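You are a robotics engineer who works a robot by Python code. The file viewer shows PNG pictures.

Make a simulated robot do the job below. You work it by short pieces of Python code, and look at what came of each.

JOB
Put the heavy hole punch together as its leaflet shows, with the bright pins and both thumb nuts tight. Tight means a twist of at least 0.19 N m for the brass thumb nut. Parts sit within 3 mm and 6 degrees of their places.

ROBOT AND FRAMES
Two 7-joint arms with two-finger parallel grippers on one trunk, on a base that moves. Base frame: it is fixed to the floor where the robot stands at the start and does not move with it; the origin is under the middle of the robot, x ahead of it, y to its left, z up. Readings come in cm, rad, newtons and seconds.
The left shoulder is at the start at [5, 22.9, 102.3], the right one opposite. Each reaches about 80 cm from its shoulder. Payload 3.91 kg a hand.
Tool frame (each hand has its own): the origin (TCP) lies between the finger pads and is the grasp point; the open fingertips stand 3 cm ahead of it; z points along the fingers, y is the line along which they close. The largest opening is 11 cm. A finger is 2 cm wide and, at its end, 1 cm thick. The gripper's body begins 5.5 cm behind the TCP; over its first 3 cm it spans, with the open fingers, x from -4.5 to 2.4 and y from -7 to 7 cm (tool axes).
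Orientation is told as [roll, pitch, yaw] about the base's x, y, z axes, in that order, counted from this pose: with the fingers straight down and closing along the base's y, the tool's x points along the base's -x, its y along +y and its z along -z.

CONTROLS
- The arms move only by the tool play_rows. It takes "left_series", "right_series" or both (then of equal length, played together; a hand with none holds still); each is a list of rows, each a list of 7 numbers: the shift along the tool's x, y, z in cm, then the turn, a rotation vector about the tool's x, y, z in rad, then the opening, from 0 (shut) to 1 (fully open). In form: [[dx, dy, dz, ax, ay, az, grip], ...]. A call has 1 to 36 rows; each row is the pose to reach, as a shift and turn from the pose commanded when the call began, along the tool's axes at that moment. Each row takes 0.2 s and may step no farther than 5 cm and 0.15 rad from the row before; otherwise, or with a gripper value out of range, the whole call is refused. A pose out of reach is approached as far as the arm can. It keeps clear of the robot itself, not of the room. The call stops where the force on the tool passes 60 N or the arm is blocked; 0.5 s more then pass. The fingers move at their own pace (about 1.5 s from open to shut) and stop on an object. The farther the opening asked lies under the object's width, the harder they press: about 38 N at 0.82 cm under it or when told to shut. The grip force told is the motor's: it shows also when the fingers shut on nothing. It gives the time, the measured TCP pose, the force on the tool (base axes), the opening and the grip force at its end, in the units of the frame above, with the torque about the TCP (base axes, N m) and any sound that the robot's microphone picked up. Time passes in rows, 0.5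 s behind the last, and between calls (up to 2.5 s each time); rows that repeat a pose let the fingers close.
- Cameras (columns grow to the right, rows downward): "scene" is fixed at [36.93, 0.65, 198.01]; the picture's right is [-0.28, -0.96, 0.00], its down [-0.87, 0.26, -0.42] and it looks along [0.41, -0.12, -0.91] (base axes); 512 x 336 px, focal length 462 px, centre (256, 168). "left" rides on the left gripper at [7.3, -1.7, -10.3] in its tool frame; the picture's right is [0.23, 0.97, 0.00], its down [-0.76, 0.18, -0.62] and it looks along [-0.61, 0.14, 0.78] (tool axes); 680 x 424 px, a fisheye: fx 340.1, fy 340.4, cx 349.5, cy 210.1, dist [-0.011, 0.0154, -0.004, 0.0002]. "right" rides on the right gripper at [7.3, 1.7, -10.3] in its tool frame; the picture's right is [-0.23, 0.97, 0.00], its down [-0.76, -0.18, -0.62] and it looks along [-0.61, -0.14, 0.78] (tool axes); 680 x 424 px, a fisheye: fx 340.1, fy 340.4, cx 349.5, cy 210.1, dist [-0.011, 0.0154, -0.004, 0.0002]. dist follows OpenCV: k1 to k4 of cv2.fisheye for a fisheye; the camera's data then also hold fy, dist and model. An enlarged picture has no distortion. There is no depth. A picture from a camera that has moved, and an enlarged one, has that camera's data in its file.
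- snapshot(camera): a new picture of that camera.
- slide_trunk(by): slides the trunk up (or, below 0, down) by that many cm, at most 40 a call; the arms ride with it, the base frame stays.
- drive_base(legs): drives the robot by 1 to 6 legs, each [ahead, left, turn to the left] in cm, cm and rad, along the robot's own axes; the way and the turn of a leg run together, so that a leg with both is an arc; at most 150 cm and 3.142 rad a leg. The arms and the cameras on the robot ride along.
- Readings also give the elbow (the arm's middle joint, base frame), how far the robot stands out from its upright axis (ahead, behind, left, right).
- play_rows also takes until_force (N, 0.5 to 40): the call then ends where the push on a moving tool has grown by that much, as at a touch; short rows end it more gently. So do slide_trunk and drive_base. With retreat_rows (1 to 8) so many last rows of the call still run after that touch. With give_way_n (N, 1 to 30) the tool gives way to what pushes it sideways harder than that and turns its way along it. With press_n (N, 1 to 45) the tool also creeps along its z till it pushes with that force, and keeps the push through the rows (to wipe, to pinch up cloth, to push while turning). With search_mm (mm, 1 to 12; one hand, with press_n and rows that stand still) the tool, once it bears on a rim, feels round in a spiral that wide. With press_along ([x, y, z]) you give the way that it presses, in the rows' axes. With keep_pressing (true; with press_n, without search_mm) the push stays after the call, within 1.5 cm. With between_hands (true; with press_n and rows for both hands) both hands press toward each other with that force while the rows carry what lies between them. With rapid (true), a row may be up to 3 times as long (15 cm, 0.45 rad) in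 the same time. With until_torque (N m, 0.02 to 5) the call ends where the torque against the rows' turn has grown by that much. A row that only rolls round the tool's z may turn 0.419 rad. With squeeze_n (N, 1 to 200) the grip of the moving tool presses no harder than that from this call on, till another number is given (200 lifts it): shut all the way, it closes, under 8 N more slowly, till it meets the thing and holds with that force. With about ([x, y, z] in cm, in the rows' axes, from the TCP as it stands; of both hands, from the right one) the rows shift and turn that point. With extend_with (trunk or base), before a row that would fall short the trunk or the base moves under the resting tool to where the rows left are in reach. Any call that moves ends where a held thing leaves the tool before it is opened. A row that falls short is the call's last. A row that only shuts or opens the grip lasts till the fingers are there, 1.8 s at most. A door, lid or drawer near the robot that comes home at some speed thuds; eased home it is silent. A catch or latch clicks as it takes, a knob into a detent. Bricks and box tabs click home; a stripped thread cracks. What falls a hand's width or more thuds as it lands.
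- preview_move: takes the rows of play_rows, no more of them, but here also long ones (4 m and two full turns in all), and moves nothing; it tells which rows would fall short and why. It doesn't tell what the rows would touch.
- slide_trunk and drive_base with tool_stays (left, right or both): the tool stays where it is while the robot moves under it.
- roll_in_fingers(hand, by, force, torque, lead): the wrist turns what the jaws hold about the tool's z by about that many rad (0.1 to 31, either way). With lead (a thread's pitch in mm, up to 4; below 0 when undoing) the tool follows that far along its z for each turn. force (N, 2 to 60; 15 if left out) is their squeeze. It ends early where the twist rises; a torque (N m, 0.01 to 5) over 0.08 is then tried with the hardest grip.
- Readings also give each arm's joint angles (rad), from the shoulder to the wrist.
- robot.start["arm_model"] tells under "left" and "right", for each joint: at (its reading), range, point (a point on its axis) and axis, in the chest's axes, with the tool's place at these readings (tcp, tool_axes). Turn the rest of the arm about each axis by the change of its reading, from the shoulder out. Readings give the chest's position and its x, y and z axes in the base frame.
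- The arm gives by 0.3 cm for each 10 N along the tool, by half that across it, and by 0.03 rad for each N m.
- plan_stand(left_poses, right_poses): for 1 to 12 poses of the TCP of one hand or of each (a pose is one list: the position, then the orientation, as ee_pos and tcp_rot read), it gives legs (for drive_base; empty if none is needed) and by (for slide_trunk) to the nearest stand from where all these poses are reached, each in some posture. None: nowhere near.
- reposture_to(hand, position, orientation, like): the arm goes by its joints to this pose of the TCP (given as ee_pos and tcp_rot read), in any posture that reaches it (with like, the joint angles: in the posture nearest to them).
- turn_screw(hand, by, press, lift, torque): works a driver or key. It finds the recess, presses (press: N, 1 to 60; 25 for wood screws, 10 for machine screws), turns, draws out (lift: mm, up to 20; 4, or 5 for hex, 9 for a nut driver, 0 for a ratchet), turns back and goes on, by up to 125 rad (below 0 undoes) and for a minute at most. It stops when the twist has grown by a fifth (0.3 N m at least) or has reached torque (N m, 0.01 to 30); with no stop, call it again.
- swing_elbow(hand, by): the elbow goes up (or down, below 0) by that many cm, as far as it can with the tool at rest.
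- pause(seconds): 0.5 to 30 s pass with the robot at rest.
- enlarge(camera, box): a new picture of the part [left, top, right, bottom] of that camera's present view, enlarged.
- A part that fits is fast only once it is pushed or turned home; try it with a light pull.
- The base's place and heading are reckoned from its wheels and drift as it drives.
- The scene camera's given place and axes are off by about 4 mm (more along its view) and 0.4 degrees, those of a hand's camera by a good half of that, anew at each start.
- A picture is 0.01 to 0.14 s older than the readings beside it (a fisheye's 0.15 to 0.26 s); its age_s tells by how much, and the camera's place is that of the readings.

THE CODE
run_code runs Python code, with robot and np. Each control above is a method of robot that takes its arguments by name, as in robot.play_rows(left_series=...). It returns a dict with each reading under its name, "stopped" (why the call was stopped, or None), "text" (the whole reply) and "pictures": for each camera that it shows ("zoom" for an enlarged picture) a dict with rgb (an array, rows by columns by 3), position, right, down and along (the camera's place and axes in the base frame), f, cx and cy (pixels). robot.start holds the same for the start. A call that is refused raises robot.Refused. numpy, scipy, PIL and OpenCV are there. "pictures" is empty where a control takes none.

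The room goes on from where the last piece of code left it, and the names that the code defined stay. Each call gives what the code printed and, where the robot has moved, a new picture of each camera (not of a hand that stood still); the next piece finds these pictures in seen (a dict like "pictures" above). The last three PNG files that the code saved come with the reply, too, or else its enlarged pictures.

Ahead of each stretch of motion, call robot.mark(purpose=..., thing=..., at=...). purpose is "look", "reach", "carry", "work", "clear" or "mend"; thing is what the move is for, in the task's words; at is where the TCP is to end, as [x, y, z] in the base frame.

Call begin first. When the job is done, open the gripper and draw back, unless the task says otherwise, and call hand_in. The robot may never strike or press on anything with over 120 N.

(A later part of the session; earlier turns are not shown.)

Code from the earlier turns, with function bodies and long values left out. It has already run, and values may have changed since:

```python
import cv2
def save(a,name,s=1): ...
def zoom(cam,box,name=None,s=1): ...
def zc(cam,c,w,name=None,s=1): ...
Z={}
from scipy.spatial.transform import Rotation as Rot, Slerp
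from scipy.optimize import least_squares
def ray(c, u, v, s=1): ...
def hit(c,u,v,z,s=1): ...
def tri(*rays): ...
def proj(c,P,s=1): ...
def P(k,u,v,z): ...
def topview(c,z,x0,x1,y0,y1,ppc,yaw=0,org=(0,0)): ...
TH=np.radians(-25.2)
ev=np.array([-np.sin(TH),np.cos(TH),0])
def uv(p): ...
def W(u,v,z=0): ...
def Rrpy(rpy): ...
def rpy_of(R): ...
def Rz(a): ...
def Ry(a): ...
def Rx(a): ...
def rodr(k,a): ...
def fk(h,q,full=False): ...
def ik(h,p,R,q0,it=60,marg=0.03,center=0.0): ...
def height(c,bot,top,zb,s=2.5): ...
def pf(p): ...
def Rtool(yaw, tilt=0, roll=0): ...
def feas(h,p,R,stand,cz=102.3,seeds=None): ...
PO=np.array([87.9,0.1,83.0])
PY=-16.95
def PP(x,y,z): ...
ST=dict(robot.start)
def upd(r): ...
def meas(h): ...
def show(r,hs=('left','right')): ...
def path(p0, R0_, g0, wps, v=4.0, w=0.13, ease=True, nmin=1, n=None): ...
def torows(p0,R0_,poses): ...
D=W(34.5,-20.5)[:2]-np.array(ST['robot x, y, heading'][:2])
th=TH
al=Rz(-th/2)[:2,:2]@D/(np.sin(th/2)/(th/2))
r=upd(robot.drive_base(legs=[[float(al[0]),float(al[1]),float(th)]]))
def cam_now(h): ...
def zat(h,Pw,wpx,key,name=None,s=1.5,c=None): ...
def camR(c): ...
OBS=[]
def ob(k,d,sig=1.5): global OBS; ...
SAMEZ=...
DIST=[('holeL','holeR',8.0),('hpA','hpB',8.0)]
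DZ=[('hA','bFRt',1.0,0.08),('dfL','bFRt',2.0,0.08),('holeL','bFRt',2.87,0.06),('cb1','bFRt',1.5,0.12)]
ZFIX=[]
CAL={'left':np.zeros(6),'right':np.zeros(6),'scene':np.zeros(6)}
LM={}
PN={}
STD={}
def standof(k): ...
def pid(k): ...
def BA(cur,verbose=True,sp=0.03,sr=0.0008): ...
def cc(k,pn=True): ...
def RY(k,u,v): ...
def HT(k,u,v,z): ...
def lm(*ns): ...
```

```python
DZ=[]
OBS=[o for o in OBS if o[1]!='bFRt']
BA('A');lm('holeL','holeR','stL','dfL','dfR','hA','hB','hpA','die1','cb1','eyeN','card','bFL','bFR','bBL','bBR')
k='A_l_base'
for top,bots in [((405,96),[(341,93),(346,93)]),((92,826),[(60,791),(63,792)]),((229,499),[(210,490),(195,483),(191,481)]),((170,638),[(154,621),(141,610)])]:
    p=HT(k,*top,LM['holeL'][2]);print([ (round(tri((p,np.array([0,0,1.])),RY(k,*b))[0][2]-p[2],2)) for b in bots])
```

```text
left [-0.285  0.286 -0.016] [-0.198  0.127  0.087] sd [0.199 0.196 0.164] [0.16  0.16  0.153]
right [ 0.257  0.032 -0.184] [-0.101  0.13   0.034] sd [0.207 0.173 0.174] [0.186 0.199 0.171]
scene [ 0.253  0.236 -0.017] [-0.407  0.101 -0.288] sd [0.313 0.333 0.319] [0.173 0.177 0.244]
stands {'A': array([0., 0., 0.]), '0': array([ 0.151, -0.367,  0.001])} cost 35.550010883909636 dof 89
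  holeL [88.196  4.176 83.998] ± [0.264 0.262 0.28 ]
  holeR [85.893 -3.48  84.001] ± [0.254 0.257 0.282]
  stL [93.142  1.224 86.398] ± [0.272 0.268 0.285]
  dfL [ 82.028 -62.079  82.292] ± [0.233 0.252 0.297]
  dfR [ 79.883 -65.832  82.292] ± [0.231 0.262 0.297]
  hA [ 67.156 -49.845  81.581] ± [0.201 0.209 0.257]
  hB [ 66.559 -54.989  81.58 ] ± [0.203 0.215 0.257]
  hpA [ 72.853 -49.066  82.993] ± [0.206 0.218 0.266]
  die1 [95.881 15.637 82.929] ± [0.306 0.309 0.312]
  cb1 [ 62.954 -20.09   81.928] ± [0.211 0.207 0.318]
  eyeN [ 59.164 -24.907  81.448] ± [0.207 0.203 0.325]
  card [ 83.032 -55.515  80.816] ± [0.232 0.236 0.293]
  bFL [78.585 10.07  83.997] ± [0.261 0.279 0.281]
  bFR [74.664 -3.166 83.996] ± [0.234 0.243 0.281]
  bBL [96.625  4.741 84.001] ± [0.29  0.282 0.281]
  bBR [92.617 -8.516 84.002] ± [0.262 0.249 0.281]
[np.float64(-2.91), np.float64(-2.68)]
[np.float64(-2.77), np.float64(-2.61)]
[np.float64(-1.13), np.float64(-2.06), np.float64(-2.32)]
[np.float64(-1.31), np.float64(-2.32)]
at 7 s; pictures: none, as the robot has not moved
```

```python
_ls=least_squares
def least_squares(f,x0,**kw):
    kw.pop('loss',None);kw.pop('f_scale',None)
    return _ls(f,x0,**kw)
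DZ=[('holeL','hA',1.87,0.1),('dfL','hA',1.0,0.1),('cb1','hA',0.5,0.15)]
BA('A');lm('holeL','holeR','stL','dfL','dfR','hA','hB','hpA','die1','cb1','eyeN','card','bFL','bFR','bBL','bBR')
zat('left',[85,-6.5,82],50,'A_l_slot','a.png',1.2)
zat('left',[84,-65.5,81],60,'A_l_dr','b.png',1.2)
zat('right',[82,-64.5,81],50,'A_r_dr','c.png',1.2);
```

```text
left [-0.162  0.04   0.195] [-0.176 -0.104 -0.014] sd [0.159 0.159 0.156] [0.143 0.128 0.141]
right [ 0.102 -0.079 -0.219] [-0.062  0.115 -0.089] sd [0.166 0.163 0.154] [0.171 0.183 0.163]
scene [ 0.092  0.017 -0.178] [-0.535  0.241 -0.333] sd [0.287 0.31  0.302] [0.16  0.164 0.232]
stands {'A': array([0., 0., 0.]), '0': array([ 0.293, -0.645,  0.   ])} cost 29.994081703085286 dof 92
  holeL [88.292  4.348 83.177] ± [0.234 0.225 0.229]
  holeR [85.999 -3.318 83.177] ± [0.225 0.22  0.231]
  stL [93.301  1.406 85.578] ± [0.242 0.233 0.236]
  dfL [ 81.866 -62.086  82.194] ± [0.205 0.215 0.238]
  dfR [ 79.727 -65.855  82.191] ± [0.204 0.224 0.239]
  hA [ 67.017 -49.914  81.286] ± [0.174 0.174 0.226]
  hB [ 66.421 -55.088  81.287] ± [0.177 0.182 0.226]
  hpA [ 72.731 -49.136  82.75 ] ± [0.179 0.185 0.232]
  die1 [96.078 15.938 81.994] ± [0.273 0.275 0.246]
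  cb1 [ 62.733 -19.993  81.792] ± [0.179 0.172 0.249]
  eyeN [ 58.938 -24.824  81.329] ± [0.177 0.169 0.258]
  card [ 82.905 -55.564  80.606] ± [0.203 0.204 0.254]
  bFL [78.618 10.311 83.174] ± [0.231 0.244 0.23 ]
  bFR [74.66  -3.013 83.176] ± [0.205 0.206 0.23 ]
  bBL [96.794  4.934 83.177] ± [0.259 0.246 0.23 ]
  bBR [92.771 -8.418 83.179] ± [0.232 0.21  0.23 ]
at 7 s; pictures: a.png, b.png, c.png
```

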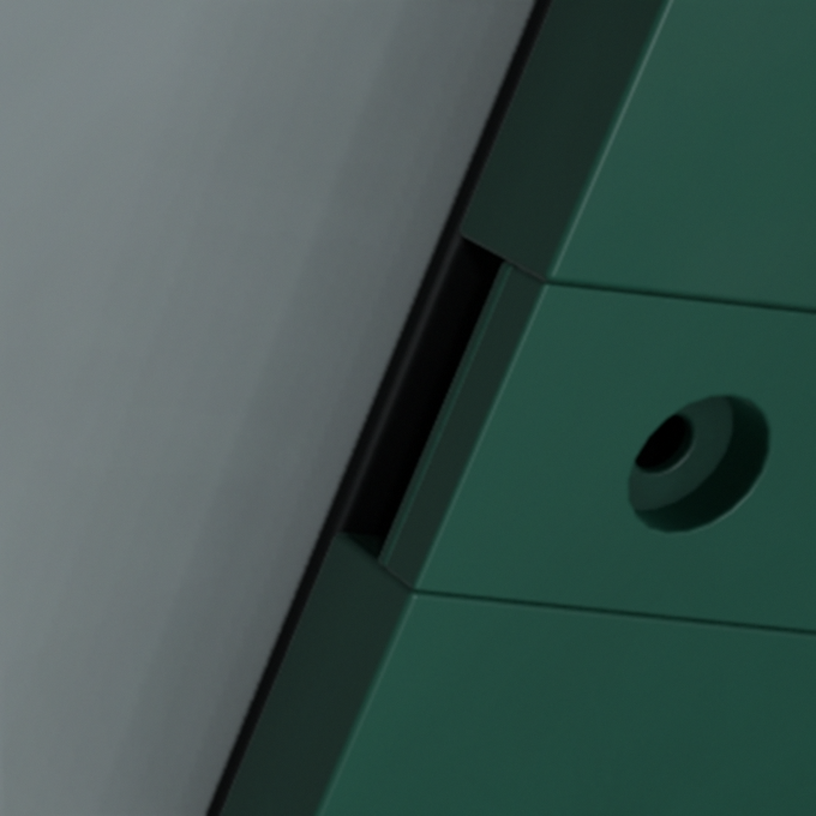

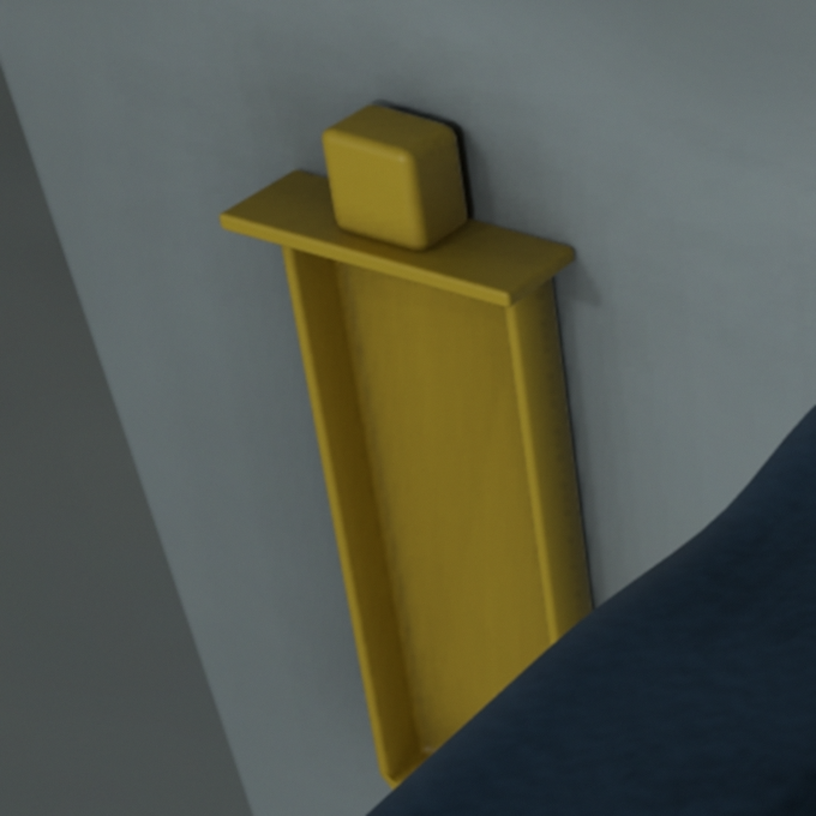

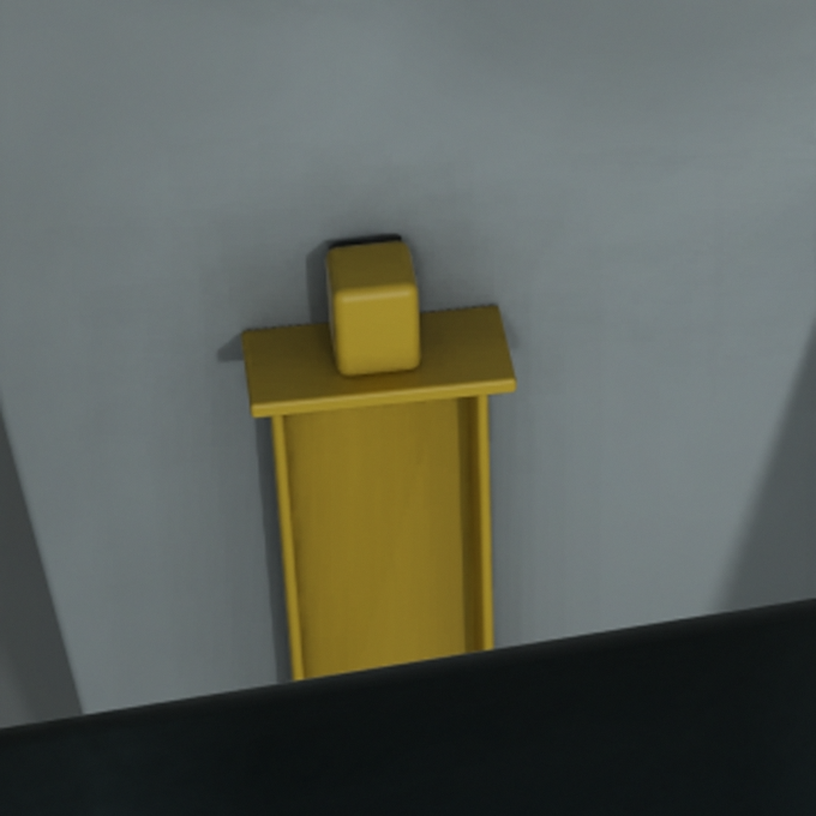

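```python
def vz(k,top,bots,z):
    p=HT(k,*top,z);return [float(round(tri((p,np.array([0,0,1.])),RY(k,*b))[0][2]-p[2],2)) for b in bots]
print('slot',vz('A_l_slot',(547,282),[(513,265),(505,260),(461,236),(451,230)],83.18),vz('A_l_slot',(414,591),[(385,564),(378,557),(341,526),(333,518)],83.18))
print('flange',vz('A_l_dr',(509,296),[(574,250)],82.2),vz('A_r_dr',(514,382),[(498,306)],82.2))
DC=(LM['dfL']+LM['dfR'])/2;dy=LM['dfL']-LM['dfR'];dy[2]=0;dy/=np.linalg.norm(dy);dx=np.cross(dy,[0,0,1]);print(np.degrees(np.arctan2(dx[1],dx[0])))
def onplane(r,p,n): o,d=r;return o+d*((p-o)@n)/(d@n)
# left wall top edge: plane from right camera, ray from left
o,d1=RY('A_r_dr',482,397);_,d2=RY('A_r_dr',488,645);n=np.cross(d1,d2)
for q in [(513,310),(553,635)]:
    p=onplane(RY('A_l_dr',*q),o,n)-DC;print('Lwall',p@dx,p@dy,p[2])
o,d1=RY('A_r_dr',278,417);_,d2=RY('A_r_dr',297,678);n=np.cross(d1,d2)
for q in [(290,255),(386,775)]:
    p=onplane(RY('A_l_dr',*q),o,n)-DC;print('Rwall',p@dx,p@dy,p[2])
nose=(HT('drawer',604,80,81.4)+HT('drawer',753,111,81.4))/2;a=(HT('drawer',585,100,81.5)+HT('drawer',769,138,81.5))/2;b=(HT('drawer',537,602,81.5)+HT('drawer',729,640,81.5))/2
print(nose,a,b,np.degrees(np.arctan2(*(a-b)[1::-1])))
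# archive card top corner
print('card',uv(LM['card']),onplane(RY('table',1110,151),LM['card'],ev))
DY=-30.1;dx=Rz(np.radians(DY))[:,0]
st=(33.0,-18.1,0.9)
for tl in(40,45,50):
    R=Rtool(180+DY,tl);tip=np.r_[DC[:2],80.3+0.2+np.sin(np.radians(tl))*0.9]+4.0*dx
    print(tl,feas('left',tip-3*R[:,2],R,st,102.4))
R=Rtool(180+DY,45);tip=np.r_[DC[:2],81.1]+4.0*dx;G=tip-3*R[:,2]
p0,Rm=meas('left')
ps=path(p0,Rm,1,[(G-5*R[:,2]+[0,0,4],R,0.55),(G,R,0.55)]);print(len(ps))
print(robot.preview_move(left_series=torows(p0,Rm,ps))['text'])
```

```text
slot [-0.93, -1.17, -2.46, -2.78] [-1.01, -1.26, -2.55, -2.87]
flange [-1.93] [-1.96]
-29.577293587854722
Lwall 0.7526298002800884 1.6889235428640594 -0.8426446209416838
Lwall 7.535793549094842 1.6668711619702148 -0.7491474415733137
Rwall 0.8519597603675246 -1.7698358498516287 -0.8154236815063598
Rwall 12.113974237138002 -1.8454300722869197 -0.8527644129706289
[ 91.779 -70.248  81.4  ] [ 91.244 -69.923  81.5  ] [ 81.255 -64.285  81.5  ] -29.440951495570033
card [ 98.672 -14.976] [ 89.006 -58.435  96.505]
40 d=59.5 e=0.00/0.000 q=[ 1.52 -0.21 -1.69  0.59 -2.03  0.97  0.89] elbow u,v,z=[ 68.  -3. 101.]
45 d=58.3 e=0.00/0.000 q=[ 1.52 -0.15 -1.71  0.74 -2.17  0.94  1.04] elbow u,v,z=[ 68.  -1. 100.]
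50 d=57.3 e=0.00/0.000 q=[ 1.5  -0.1  -1.73  0.84 -2.32  0.92  1.19] elbow u,v,z=[ 68.   0. 100.]
26
every row is in reach
at 7 s; pictures: scene
```

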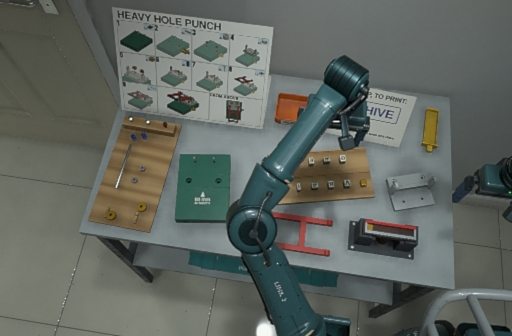

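```python
GR={'left':1.0,'right':1.0};LOG=[]
def mv(left=None,right=None,v=4.0,w=0.13,hold=0,ease=True,nmin=1,pre=False,quiet=False,ref=None,**kw):
    ws={h:x for h,x in(('left',left),('right',right)) if x is not None};ser={}
    st={h:(ref[h] if ref and h in ref else meas(h)) for h in ws}
    n=max(len(path(*st[h],GR[h],x,v,w,ease,nmin)) for h,x in ws.items())
    for h,x in ws.items():
        ps=path(*st[h],GR[h],x,v,w,ease,n=n);ps+=[ps[-1]]*hold;ser[h+'_series']=torows(*st[h],ps)
    if pre:
        t=robot.preview_move(**ser)['text'];print(n,'rows:',t);return t
    r=upd(robot.play_rows(**ser,**kw));LOG.append({k:v for k,v in r.items() if k!='pictures'})
    for h,x in ws.items():
        GR[h]=x[-1][2];p,R=meas(h)
        if not quiet: print(h,'err',p-x[-1][0],np.degrees(Rot.from_matrix(R@x[-1][1].T).as_rotvec()))
    if not quiet: show(r,tuple(ws))
    return r
DY=-29.5;dx=Rz(np.radians(DY))[:,0];Rd=Rtool(180+DY,45)
G=np.r_[DC[:2],81.1]+4.0*dx-3*Rd[:,2];pre=G-5*Rd[:,2]+[0,0,2]
wps=[(W(90,-15,103),Rtool(100,30),0.7),(pre,Rd,0.55)]
if 'every row' in mv(left=wps,pre=True):
    robot.mark(purpose="reach",thing="chip drawer",at=G.tolist())
    mv(left=wps)
    zat('left',G+3*Rd[:,2]+2*dx,230,'A_l_dr2','a.png')
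```

```text
25 rows: every row is in reach
left err [ 0.026 -0.156 -0.047] [-0.116  0.289 -0.112]
t 12.8 stopped: None
  left p [ 79.38 -63.31  88.71] rpy [  0.3  44.8 150.6] F [-0.2 -0.3 -0.1] M [ 0.02 -0.01  0.01] w 6.14 g 0.0 q [ 1.94 -0.16 -2.28  1.03 -1.62  0.77  1.29] elb [ 60. -30. 112.]
  > left joints allow a turn about the tool's z of: [4.189, -1.745]
  > stops so far: 1
at 13 s; pictures: scene, left, a.png
```

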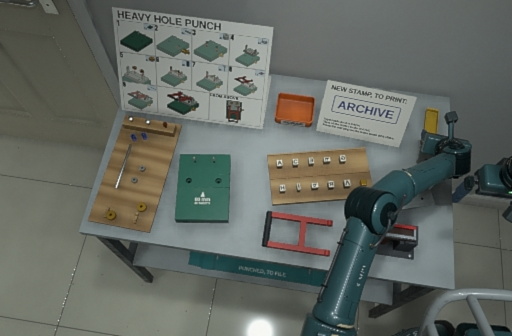

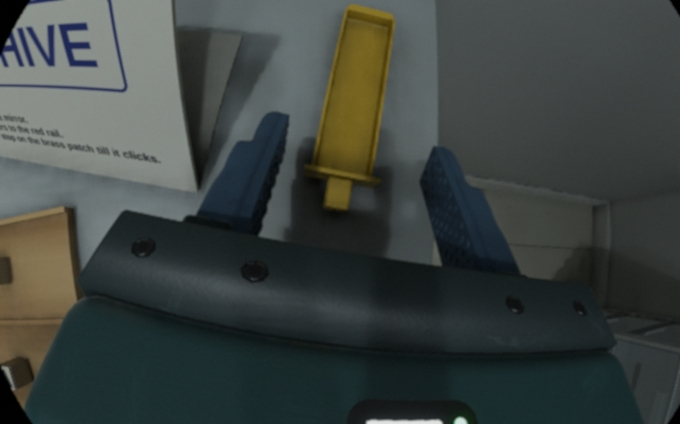

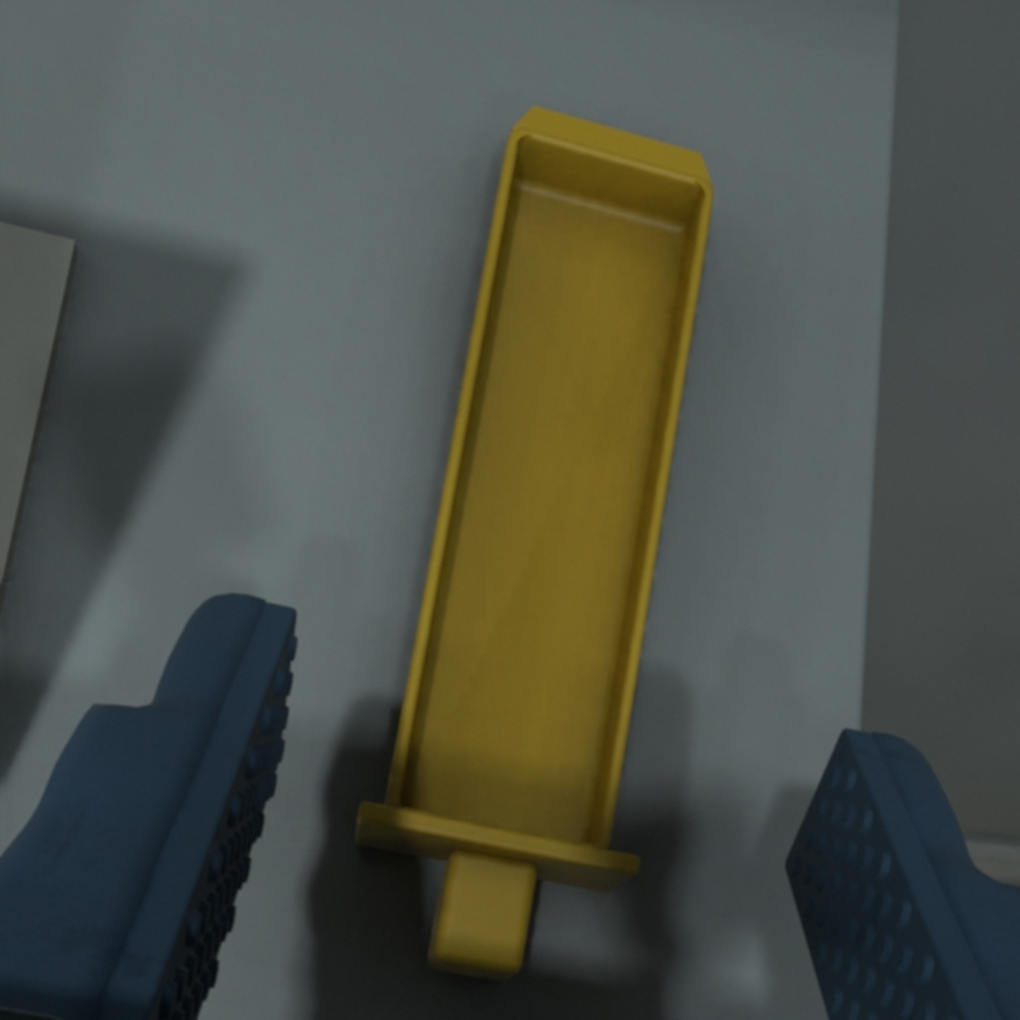

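```python
ob('A_l_dr2',{'dfL':(360,805,3),'dfR':(639,859,3),'dnL':(534,106,2),'dnR':(702,154,2)})
ob('drawer',{'dnL':(604,80),'dnR':(753,111)},2);SAMEZ.append(['dnL','dnR'])
BA('A');lm('holeL','holeR','dfL','dfR','dnL','dnR')
def toolray(k,u,v):
    p,R=Z[k]['tcp'];o,d=RY(k,u,v);return R.T@(o-p),R.T@d
for k,q,y in [('A_l_dr2',(843,730),3.07),('A_l_dr2',(786,865),3.07),('A_l_dr2',(296,610),-3.07),('A_l_head',(1008,658),-5.5),('A_l_head',(1008,795),-5.5),('A_r_head',(723,221),5.5),('A_r_head',(724,440),5.5),('r0b',(1192,655),-5.5),('r0b',(1270,800),-5.5)]:
    print(k,onplane(toolray(k,*q),np.array([0,y,0]),np.array([0,1.,0])))
for k in ['l0','A_l_head','A_l_dr2']:
    p,R=Z[k]['tcp'];print(k,R.T@(Z[k]['position']-p),Rot.from_matrix(R.T@camR(Z[k])).as_rotvec().round(4).tolist())
print(ST['chest position'],ST['chest axes'])
```

```text
left [-0.303  0.257  0.23 ] [-0.208 -0.13  -0.02 ] sd [0.088 0.097 0.153] [0.133 0.113 0.137]
right [ 0.02   0.084 -0.139] [-0.18   0.03  -0.072] sd [0.136 0.134 0.149] [0.155 0.159 0.16 ]
scene [ 0.092 -0.179 -0.322] [-0.451  0.303 -0.333] sd [0.274 0.289 0.272] [0.139 0.148 0.23 ]
stands {'A': array([0., 0., 0.]), '0': array([ 0.424, -0.721,  0.001])} cost 36.82837690352839 dof 100
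  holeL [88.524  4.213 83.172] ± [0.175 0.133 0.218]
  holeR [86.233 -3.456 83.171] ± [0.159 0.129 0.22 ]
  dfL [ 82.115 -62.447  82.139] ± [0.087 0.093 0.204]
  dfR [ 79.966 -66.241  82.135] ± [0.088 0.11  0.204]
  dnL [ 92.892 -69.482  81.133] ± [0.187 0.145 0.284]
  dnR [ 91.401 -72.072  81.131] ± [0.179 0.164 0.285]
A_l_dr2 [1.205 3.07  2.451]
A_l_dr2 [-0.636  3.07   2.409]
A_l_dr2 [ 1.292 -3.07   2.315]
A_l_head [ 1.345 -5.5    2.101]
A_l_head [-0.505 -5.5    2.115]
A_r_head [0.909 5.5   2.879]
A_r_head [-1.036  5.5    2.884]
r0b [ 0.951 -5.5    3.77 ]
r0b [-1.075 -5.5    3.742]
l0 [  7.252  -1.953 -10.435] [-0.5667, -0.4491, 1.2872]
A_l_head [  7.285  -1.818 -10.237] [-0.5669, -0.4495, 1.2873]
A_l_dr2 [  7.314  -1.677 -10.195] [-0.5675, -0.4509, 1.2901]
[21.9, -30.6, 102.26] [[0.9117, -0.4108, -0.0001], [0.4108, 0.9117, 0.0], [0.0, -0.0001, 1.0]]
at 13 s; pictures: none, as the robot has not moved
```

```python
def tp(h,x): p,R=meas(h);return p+R@np.array(x,float)
def mosaic(keys,name,cols=2,size=680):
    ims=[cv2.resize(Z[k]['rgb'],(size,size),interpolation=cv2.INTER_AREA if size<680 else cv2.INTER_CUBIC) for k in keys]
    for k in keys: Z[k]['s']=size/680
    while len(ims)%cols: ims.append(ims[0]*0)
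    im=np.vstack([np.hstack(ims[i:i+cols]) for i in range(0,len(ims),cols)])
    save(np.clip(255*(im/255.)**0.75,0,255),name)
zat('left',tp('left',[0,-3.07,2.8]),90,'A_fl1');zat('left',tp('left',[0,3.07,2.8]),90,'A_fl2')
zat('right',tp('right',[0,-5.5,2.8]),90,'A_fr1');zat('right',tp('right',[0,5.5,2.8]),90,'A_fr2')
mosaic(['A_fl1','A_fl2','A_fr1','A_fr2'],'a.png',2,500)
def fkw(h,S):
    p,R=fk(h,np.array(S[h+'_joint angles']));Rc=Rot.from_matrix(np.array(S['chest axes']).T).as_matrix();return Rc@p+S['chest position'],Rc@R
for S in [robot.start,ST]:
  for h in('left','right'):
    p,R=fkw(h,S);print(h,p-S[h+'_ee_pos'],Rot.from_matrix(R@Rrpy(S[h+'_tcp_rot']).T).as_rotvec()*1000,S[h+'_ee_pos'],S[h+'_joint angles'])
print(Z['A_fr1']['position'],Z['A_r_head']['position'])
```

```text
left [0.067 0.    0.022] [0.865 2.832 0.37 ] [48.61, 26.03, 114.19] [2.295, 0.607, -1.777, 1.138, -1.108, 2.011, -2.567]
right [ 0.063 -0.014  0.026] [0.398 1.656 0.123] [40.82, -8.24, 109.7] [2.007, 0.407, -1.293, 1.527, -1.148, 2.011, -1.868]
left [-0.029 -0.01  -0.083] [-0.045  0.464  0.173] [79.38, -63.31, 88.71] [1.943, -0.164, -2.281, 1.03, -1.621, 0.766, 1.293]
right [ 0.12  -0.052 -0.088] [0.308 1.532 0.943] [55.6, -54.87, 109.79] [2.009, 0.405, -1.293, 1.525, -1.148, 2.012, -1.868]
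[ 49.64 -50.19 120.09] [ 49.63 -50.18 120.09]
at 13 s; pictures: a.png
```

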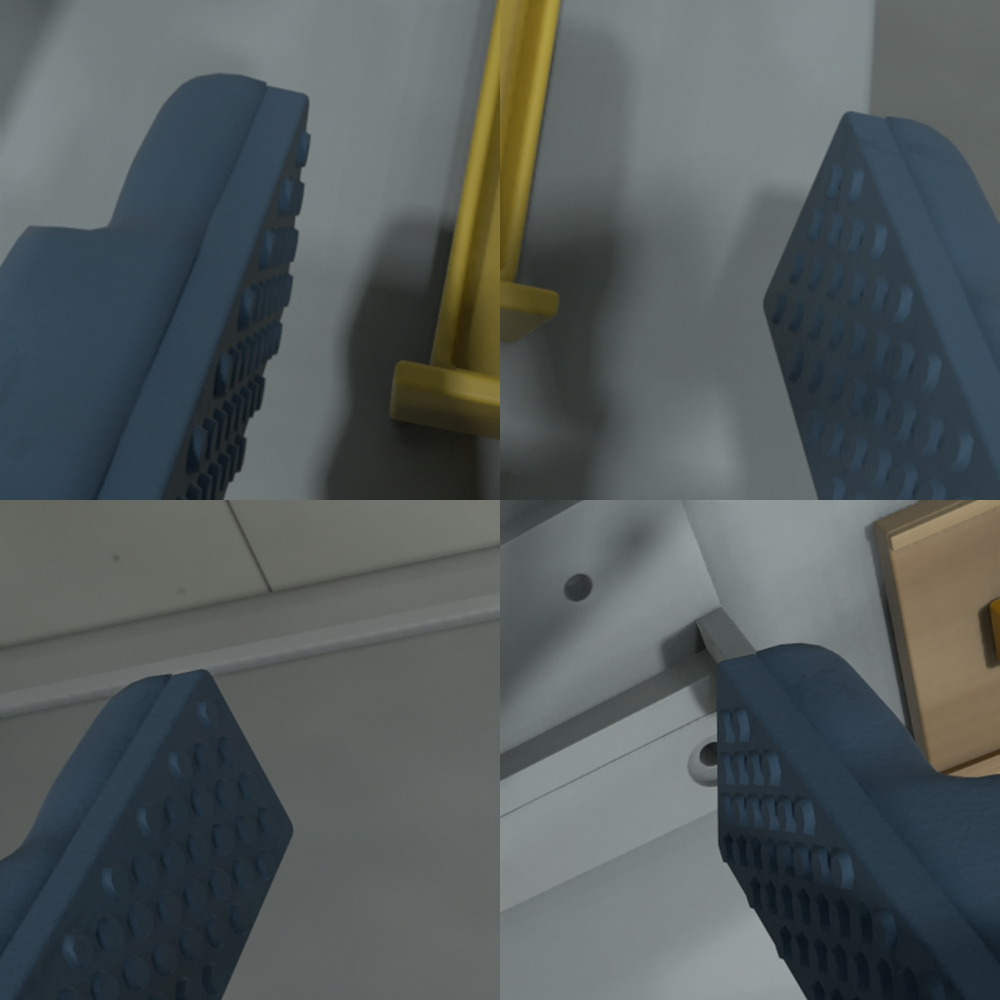

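```python
MT={'left':(np.array([7.3,-1.73,-10.3]),Rot.from_rotvec([-0.567,-0.4498,1.288]).as_matrix()),'right':(np.array([7.3,1.73,-10.3]),Rot.from_rotvec([-0.4777,-0.6005,1.724]).as_matrix())}
def fuse(c):
    if c['cam']=='scene' or 'raw' in c: return
    p,R=c['tcp'];t,M=MT[c['cam']];c['raw']=(np.array(c['position']),camR(c))
    Rf=Rot.from_matrix([R@M,camR(c)]).mean().as_matrix();pf_=0.72*(p+R@t)+0.28*c['raw'][0]
    c.update(position=pf_,right=Rf[:,0],down=Rf[:,1],along=Rf[:,2])
for k in Z:
    if 'tcp' in Z[k]: fuse(Z[k])
_zat=zat
def zat(*a,**k):
    z=_zat(*a,**k);fuse(z);return z
TOBS=[('A_fl1',309,95,1,-1,6.1),('A_fl2',348,111,1,1,6.1),('A_fl2',262,305,-1,1,6.1),('A_fr1',208,169,1,-1,11),('A_fr1',294,330,-1,-1,11),('A_fr2',217,161,1,1,11),('A_fr2',218,351,-1,1,11),('A_l_head',1009,657,1,-1,11),('A_l_head',1009,797,-1,-1,11)]
FIN={}
def BA(cur,verbose=True,sp=0.05,sr=0.001):
    from collections import Counter
    from scipy.sparse import lil_matrix
    cnt=Counter(n for n,_ in {(o[1],pid(o[0])) for o in OBS}); inz={n for g in SAMEZ for n in g}
    obs=[o for o in OBS if cnt[o[1]]>=2 or o[1] in inz];names=sorted({o[1] for o in obs});ni={n:i for i,n in enumerate(names)}
    keys=sorted({o[0] for o in obs});pids=sorted({pid(k) for k in keys if Z[k]['cam']!='scene'});stands=sorted({standof(k) for k in keys if Z[k]['cam']!='scene'}-{cur})
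    X0=[]
    for n in names:
        rs=[ray(Z[o[0]],o[2],o[3],Z[o[0]]['s']) for o in obs if o[1]==n]
        p=tri(*rs)[0] if cnt[n]>=2 else None
        if p is None or not 78<p[2]<100: o_,d_=rs[0];p=o_+d_*(83-o_[2])/d_[2]
        X0.append(LM.get(n,p))
    o1=21+3*len(stands);o2=o1+6*len(pids);x0=np.r_[np.zeros(o2),np.ravel(X0)]
    grp={k:([ni[o[1]] for o in obs if o[0]==k],np.array([[o[2],o[3],o[4]] for o in obs if o[0]==k]),camR(Z[k]),pids.index(pid(k)) if Z[k]['cam']!='scene' else None) for k in keys}
    ci={'left':0,'right':6,'scene':12}
    rv=lambda d:cv2.Rodrigues(np.array(d,float))[0]
    def res(x,det=False):
        X=x[o2:].reshape(-1,3);out=[];dd={}
        for k,(idx,m,Rc,j) in grp.items():
            c=Z[k];d=x[ci[c['cam']]:ci[c['cam']]+6]
            if j is not None: d=d+x[o1+6*j:o1+6*j+6]
            Y=X[idx];st='0' if c['cam']=='scene' else standof(k)
            if st!=cur:
                a=x[21+3*stands.index(st):][:3];Y=(Y-[85,0,0])@rv([0,0,a[2]]).T+[85+a[0],a[1],0]
            Q=((Y-c['position'])@Rc-d[:3])@rv(d[3:])
            e=np.stack([c['cx']+c['f']*Q[:,0]/Q[:,2],c['cy']+c['f']*Q[:,1]/Q[:,2]],1)*c['s']-m[:,:2]
            out.append((e/m[:,2:3]).ravel());dd[k]=([names[i] for i in idx],e/m[:,2:3])
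        a,b,cz=np.array([0.97,0.07,3.0])+x[18:21]
        for k,u,v,sx,sy,w in TOBS:
            c=Z[k];d=x[ci[c['cam']]:ci[c['cam']]+6];t,M=MT[c['cam']]
            Q=((np.array([sx*a,sy*(w/2+b),cz])-t)@M-d[:3])@rv(d[3:])
            e=(np.array([c['cx']+c['f']*Q[0]/Q[2],c['cy']+c['f']*Q[1]/Q[2]])*c['s']-[u,v])/(c['f']*c['s']*0.0022);out.append(e);dd[(k,sx,sy)]=(['pad'],[e])
        if det: return dd
        pr=np.r_[[.23]*3,[.004]*3,[.23]*3,[.004]*3,[.4,.4,.9],[.007]*3,[.1,.1,.1],np.tile([2,2,.03],len(stands)),np.tile([sp]*3+[sr]*3,len(pids))]
        out.append(x[:o2]/pr)
        for g in SAMEZ:
            z=np.array([X[ni[n],2] for n in g if n in ni])
            if len(z)>1: out.append((z-z.mean())/0.015)
        out.append([(np.linalg.norm(X[ni[a]]-X[ni[b]])-d)/0.015 for a,b,d in DIST if a in ni and b in ni])
        out.append([(X[ni[a],2]-X[ni[b],2]-d)/s for a,b,d,s in DZ if a in ni and b in ni])
        out.append([(X[ni[a],2]-d)/s for a,d,s in ZFIX if a in ni])
        return np.concatenate(out)
    s=_ls(res,x0,x_scale='jac',max_nfev=40);x=s.x
    sd=np.sqrt(np.diag(np.linalg.pinv(s.jac.T@s.jac)))
    for h,i in ci.items():
        CAL[h]=x[i:i+6]
        if verbose: print(h,x[i:i+3],np.degrees(x[i+3:i+6]),'sd',sd[i:i+3].round(2),np.degrees(sd[i+3:i+6]).round(2))
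    STD.clear();STD[cur]=np.zeros(3);FIN['abc']=np.array([0.97,0.07,3.0])+x[18:21]
    for j,st in enumerate(stands): STD[st]=x[21+3*j:24+3*j]
    for j,p in enumerate(pids): PN[p]=x[o1+6*j:o1+6*j+6]
    for n,i in ni.items(): LM[n]=x[o2+3*i:o2+3*i+3];LM['sd_'+n]=sd[o2+3*i:o2+3*i+3]
    if verbose:
        print('stands',STD,'pad',FIN['abc'],'cost %.1f'%(2*s.cost),'dof',len(s.fun)-len(x),s.status)
        for k,(nm,e) in res(x,True).items():
            for i,ee in zip(nm,e):
                if np.abs(ee).max()>2.2: print('  outlier',k,i,ee)
def toolcam(k):
    c=dict(Z[k]);t,M=MT[c['cam']];d=CAL[c['cam']];R=M@Rot.from_rotvec(d[3:]).as_matrix()
    c.update(position=t+M@d[:3],right=R[:,0],down=R[:,1],along=R[:,2]);return c
def toolray(k,u,v): return ray(toolcam(k),u,v,Z[k]['s'])
def tcp_of(k):
    # TCP pose implied by the fitted camera pose of picture k
    c=cc(k);tc=toolcam(k);R=camR(c)@camR(tc).T;return c['position']-R@tc['position'],R
BA('A');lm('holeL','holeR','dfL','dfR','dnL','dnR','hA')
```

```text
left [-0.322  0.221  0.361] [-0.204 -0.193  0.029] sd [0.03 0.06 0.13] [0.12 0.09 0.09]
right [ 0.191 -0.064 -0.223] [-0.142 -0.015  0.024] sd [0.05 0.07 0.11] [0.12 0.13 0.11]
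scene [ 0.028 -0.084 -0.262] [-0.455  0.293 -0.278] sd [0.26 0.28 0.24] [0.13 0.14 0.22]
stands {'A': array([0., 0., 0.]), '0': array([ 0.272, -0.651,  0.001])} pad [0.989 0.124 2.926] cost 40.5 dof 118 2
  holeL [88.646  4.241 83.097] ± [0.137 0.12  0.185]
  holeR [86.341 -3.424 83.095] ± [0.129 0.116 0.187]
  dfL [ 82.112 -62.378  82.074] ± [0.078 0.074 0.177]
  dfR [ 79.96  -66.169  82.07 ] ± [0.076 0.085 0.177]
  dnL [ 92.825 -69.37   81.153] ± [0.179 0.142 0.279]
  dnR [ 91.337 -71.949  81.152] ± [0.169 0.16  0.279]
  hA [ 67.213 -50.095  81.2  ] ± [0.065 0.062 0.175]
at 13 s; pictures: none, as the robot has not moved
```

```python
DC=(LM['dfL']+LM['dfR'])/2;DN=(LM['dnL']+LM['dnR'])/2;DY=np.degrees(np.arctan2(*(DN-DC)[1::-1]));print(DY,np.linalg.norm((DN-DC)[:2]))
dx=Rz(np.radians(DY))[:,0];Rd=Rtool(180+DY,45)
G=np.r_[DC[:2],81.15]+4.0*dx-3*Rd[:,2]
def grip(h,g,sq=None,n=1,quiet=False):
    kw={h+'_series':[[0,0,0,0,0,0,float(g)]]*n}
    if sq: kw['squeeze_n']=sq
    r=upd(robot.play_rows(**kw));GR[h]=g
    if not quiet: show(r,(h,))
    return r
mv(left=[(G-1.0*Rd[:,2]+[0,0,1.0],Rd,0.5),(G,Rd,0.5)],v=1.5)
if np.linalg.norm(ST['left_ft_force'])<4:
    grip('left',0,35)
    zat('left',G+3*Rd[:,2]+2.5*dx,300,'A_l_dr3','a.png')
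```

```text
-30.036198544126464 12.75843251614318
left err [-0.192  0.154 -0.091] [-0.123  0.03   0.316]
t 14.5 stopped: None
  left p [ 82.47 -65.06  83.18] rpy [  0.2  45.  150.4] F [ 0.2 -0.4  0.4] M [ 0.01 -0.02 -0.01] w 5.56 g 0.0 q [ 1.67 -0.21 -2.14  0.72 -1.77  0.78  1.13] elb [ 60. -32. 104.]
  > left joints allow a turn about the tool's z of: [4.014, -1.92]
  > stops so far: 1
t 15.2 stopped: None
  left p [ 82.57 -64.97  83.1 ] rpy [ -0.1  45.1 150.3] F [ 0.3 -0.5 -0.6] M [-0.01  0.    0.  ] w 3.56 g 38.0 q [ 1.67 -0.21 -2.14  0.71 -1.77  0.78  1.13] elb [ 60. -31. 104.]
  > left joints allow a turn about the tool's z of: [4.014, -1.92]
  > stops so far: 1
at 15 s; pictures: scene, left, a.png
```

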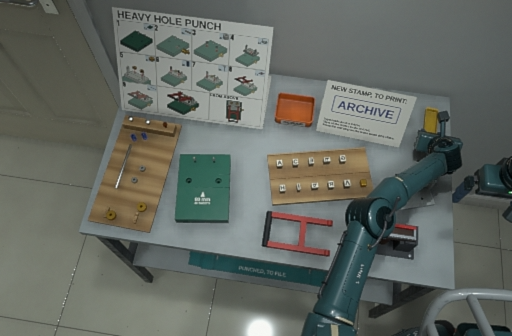

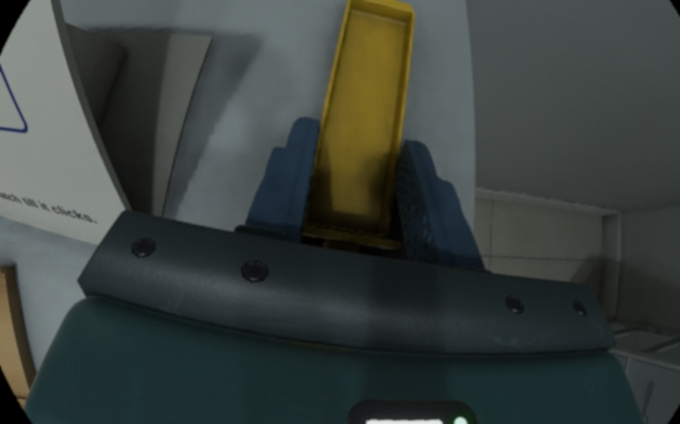

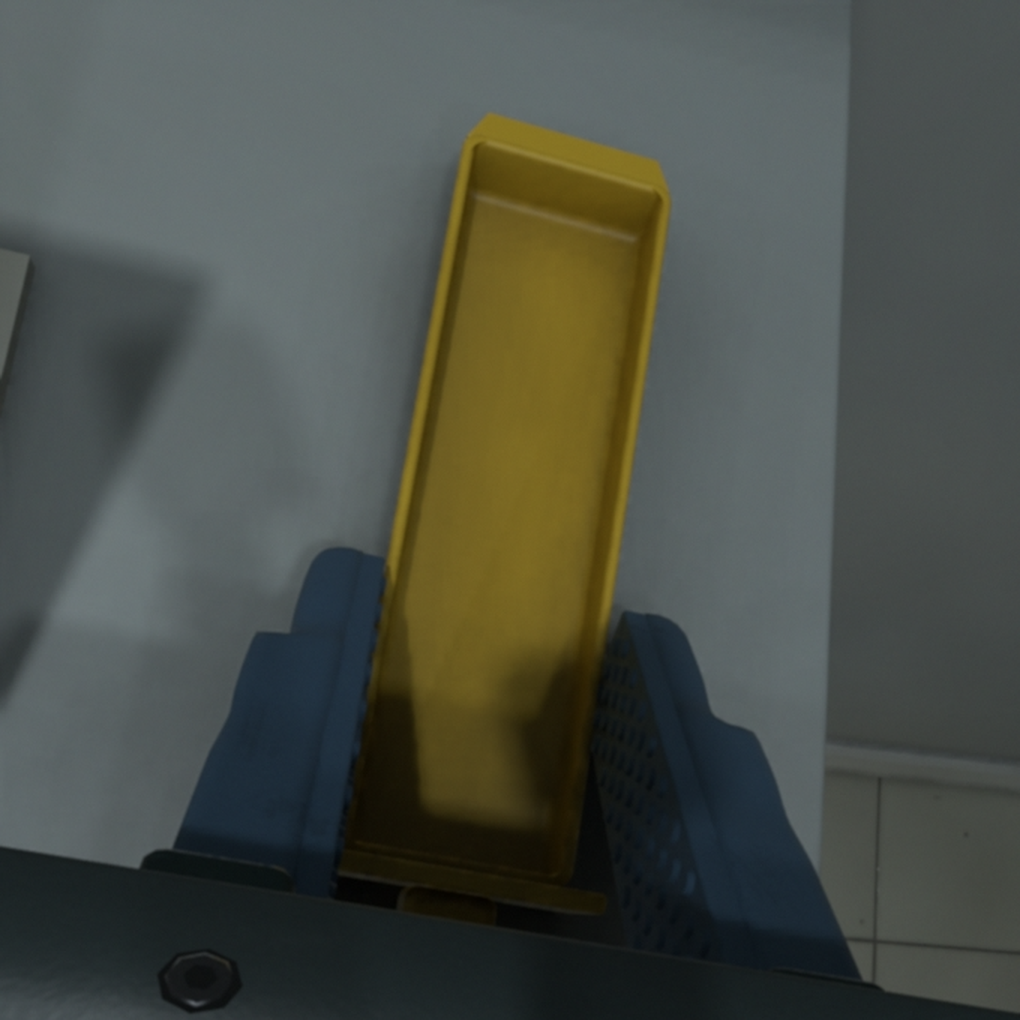

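```python
TOBS+= [('A_l_dr3',386,559,1,-1,3.56),('A_l_dr3',625,611,1,1,3.56)]
k='A_l_dr3';p,R=tcp_of(k)
nL=HT(k,490,113,LM['dnL'][2]);nR=HT(k,660,162,LM['dnL'][2]);fR=HT(k,606,896,LM['dfL'][2]);print(nL,nR,np.linalg.norm(nL-nR),fR)
a=HT(k,466,150,81.3);b=HT(k,392,560,81.3);c=HT(k,665,205,81.3);d=HT(k,605,630,81.3);print([np.degrees(np.arctan2(*(x)[1::-1])) for x in (a-b,c-d)],np.degrees(rpy_of(R)))
yawD=np.mean([np.arctan2(*(x)[1::-1]) for x in (a-b,c-d)])
Dt=(R.T@(np.r_[((nL+nR)/2)[:2],80.18]-p),R.T@Rz(yawD)) # drawer frame (origin nose bottom) in the tool
def tool_for(obj,p,Ro): R=Ro@obj[1].T;return p-R@obj[0],R
def setP():
    global PO,PY
    PO=(LM['holeL']+LM['holeR'])/2;e=LM['bBL']+LM['bBR']-LM['bFL']-LM['bFR'];f=LM['bBL']-LM['bBR']+LM['bFL']-LM['bFR']+LM['holeL']-LM['holeR']
    PY=(np.degrees(np.arctan2(e[1],e[0]))+np.degrees(np.arctan2(f[1],f[0]))-90)/2;print('PO',PO,'PY',PY)
def toP(p): return Rz(np.radians(-PY))@(np.array(p)-PO)
def RP(pitch=0,yaw=0,roll=0): return Rz(np.radians(PY+yaw))@Ry(np.radians(pitch))@Rx(np.radians(roll))
setP()
pI,RI=tool_for(Dt,PP(0,-8.2,-1.0),RP(10,90));print(pI,uv(pI),np.degrees(rpy_of(RI)))
HC=(LM['hc1']+LM['hc2']+LM['hc3']+LM['hc4'])/4;e=LM['hc2']-LM['hc1']+LM['hc3']-LM['hc4'];HY=np.degrees(np.arctan2(e[1],e[0]));print(HC,HY,np.linalg.norm((LM['hc1']-LM['hc4'])[:2]))
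def segd(a,b,c,d):
    s=np.linspace(0,1,15)[:,None];A=a+(b-a)*s;B=c+(d-c)*s;return np.linalg.norm(A[:,None]-B[None],axis=2).min()
def caps(h,p,R,q):
    Rc=Rot.from_matrix(np.array(ST['chest axes']).T).as_matrix();c=np.array(ST['chest position'])
    q,e,er=ik(h,Rc.T@(p-c),Rc.T@R,q,it=15);ps=fk(h,q,True)[2]@Rc.T+c;t=lambda *x:p+R@np.array(x,float);sy=-1.7 if h=='left' else 1.7
    return q,[(ps[1],ps[3],5),(ps[3],ps[5],4.5),(ps[5],t(0,0,-8),4.5),(t(-1,-5,-8),t(-1,5,-8),3.8),(t(0,0,-5),t(0,0,1),4),(t(0,0,-12),t(7.8,sy,-11),3)]
def armgap(left,right,v=4.0,w=0.13):
    ws={'left':left or [meas('left')+(GR['left'],)],'right':right or [meas('right')+(GR['right'],)]}
    n=max(len(path(*meas(h),GR[h],x,v,w)) for h,x in ws.items());P_={h:path(*meas(h),GR[h],x,v,w,n=n) for h,x in ws.items()};q={h:ST[h+'_joint angles'] for h in ws};out=[]
    for i in range(n):
        C={}
        for h in ws: q[h],C[h]=caps(h,*P_[h][i][:2],q[h])
        out.append(min(segd(a,b,c,d)-r1-r2 for a,b,r1 in C['left'] for c,d,r2 in C['right']))
    print('gap',np.round(out,0),'q',{h:q[h].round(2) for h in q})
p0,_=meas('left')
wl=[(p0+[-1,0.4,3.5],Rd,0),(W(93,-22,92),Rtool(155,45),0),(W(86,-12,93),Rtool(185,43),0),(W(83,8,92),Rtool(240,38),0),(pI,RI,0)]
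wr=[(W(72,-41,111),Rtool(-45),1),(W(80,-42,107),Rtool(-75),1),(np.r_[HC[:2]+[-0.6,-5],97],Rtool(HY),1)]
armgap(wl,wr);mv(left=wl,right=wr,pre=True)
```

```text
[ 92.828 -69.169  81.153] [ 91.338 -71.787  81.153] 3.0128758836289626 [ 80.053 -66.051  82.074]
[np.float64(-29.737726002878063), np.float64(-29.298271312339004)] [ -0.035  45.125 150.308]
PO [87.494  0.408 83.096] PY -16.708058344113113
[ 82.115 -17.287  86.895] [81.66  19.321] [   0.002   35.125 -106.858]
[ 69.387 -52.957  81.934] -96.72241398929094 8.975909120513377
gap [ 8.  9.  9.  9. 11. 12. 13. 15. 16. 16. 16. 16. 16. 16. 16. 16. 16. 17. 17. 17.] q {'left': array([ 2.16,  0.61, -2.49,  1.57, -1.48,  1.52,  2.42]), 'right': array([ 1.98,  0.21, -1.83,  1.13, -1.14,  1.6 , -1.  ])}
20 rows: every row is in reach
at 15 s; pictures: scene
```

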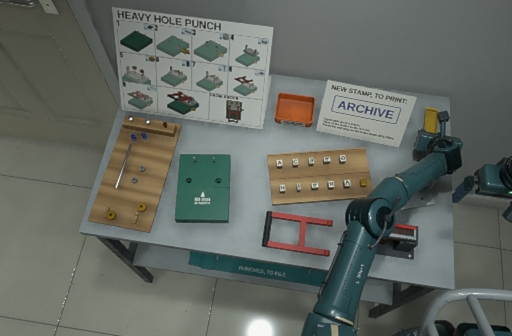

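```python
CMD={h:meas(h) for h in('left','right')}
_mv=mv
def mv(left=None,right=None,ref=None,**kw):
    rf={h:(ref[h] if ref and h in ref else CMD[h]) for h in CMD}
    r=_mv(left=left,right=right,ref=rf,**kw)
    if kw.get('pre'): return r
    for h,x in(('left',left),('right',right)):
        if x is None: continue
        p,R=meas(h)
        if r['stopped'] or any(k in kw for k in('press_n','give_way_n')): CMD[h]=(p,R);continue
        dR=CMD[h][1]@rf[h][1].T;pc=CMD[h][0]+dR@(np.array(x[-1][0])-rf[h][0]);Rc=dR@x[-1][1]
        a=0.35 if np.linalg.norm(ST[h+'_ft_force'])<3 else 0
        CMD[h]=(pc+a*(p-pc),Rot.from_matrix([Rc,R]).mean([1-a,a]).as_matrix())
    return r
robot.mark(purpose="carry",thing="chip drawer",at=pI.tolist())
mv(left=wl,right=wr,v=3.2,w=0.11)
zat('left',PP(0,-7,-1),200,'A_l_i1','a.png');zat('right',HC,260,'A_r_h1','b.png');
```

```text
left err [ 0.285 -0.103  0.255] [ 0.259 -0.126 -0.087]
right err [ 0.023  0.197 -0.25 ] [-0.024  0.291  0.179]
t 20.5 stopped: None
  left p [ 82.4  -17.39  87.15] rpy [   0.1   35.4 -106.9] F [-0.2 -0.3  0.4] M [-0.03 -0.02  0.04] w 3.52 g 37.8 q [ 2.04  0.71 -2.26  1.56 -1.62  1.68  2.42] elb [ 64.  -4. 112.]
  right p [ 68.81 -57.76  96.75] rpy [ -0.3  -0.1 -96.5] F [-1.1  0.4  0.3] M [-0.01 -0.02  0.02] w 10.99 g 0.1 q [ 2.05  0.18 -1.96  1.12 -1.02  1.53 -1.04] elb [ 41. -68. 116.]
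  > left joints allow a turn about the tool's z of: [5.411, -0.524]
  > right joints allow a turn about the tool's z of: [4.189, -1.92]
  > stops so far: 1
at 20 s; pictures: scene, right, left, a.png, b.png
```

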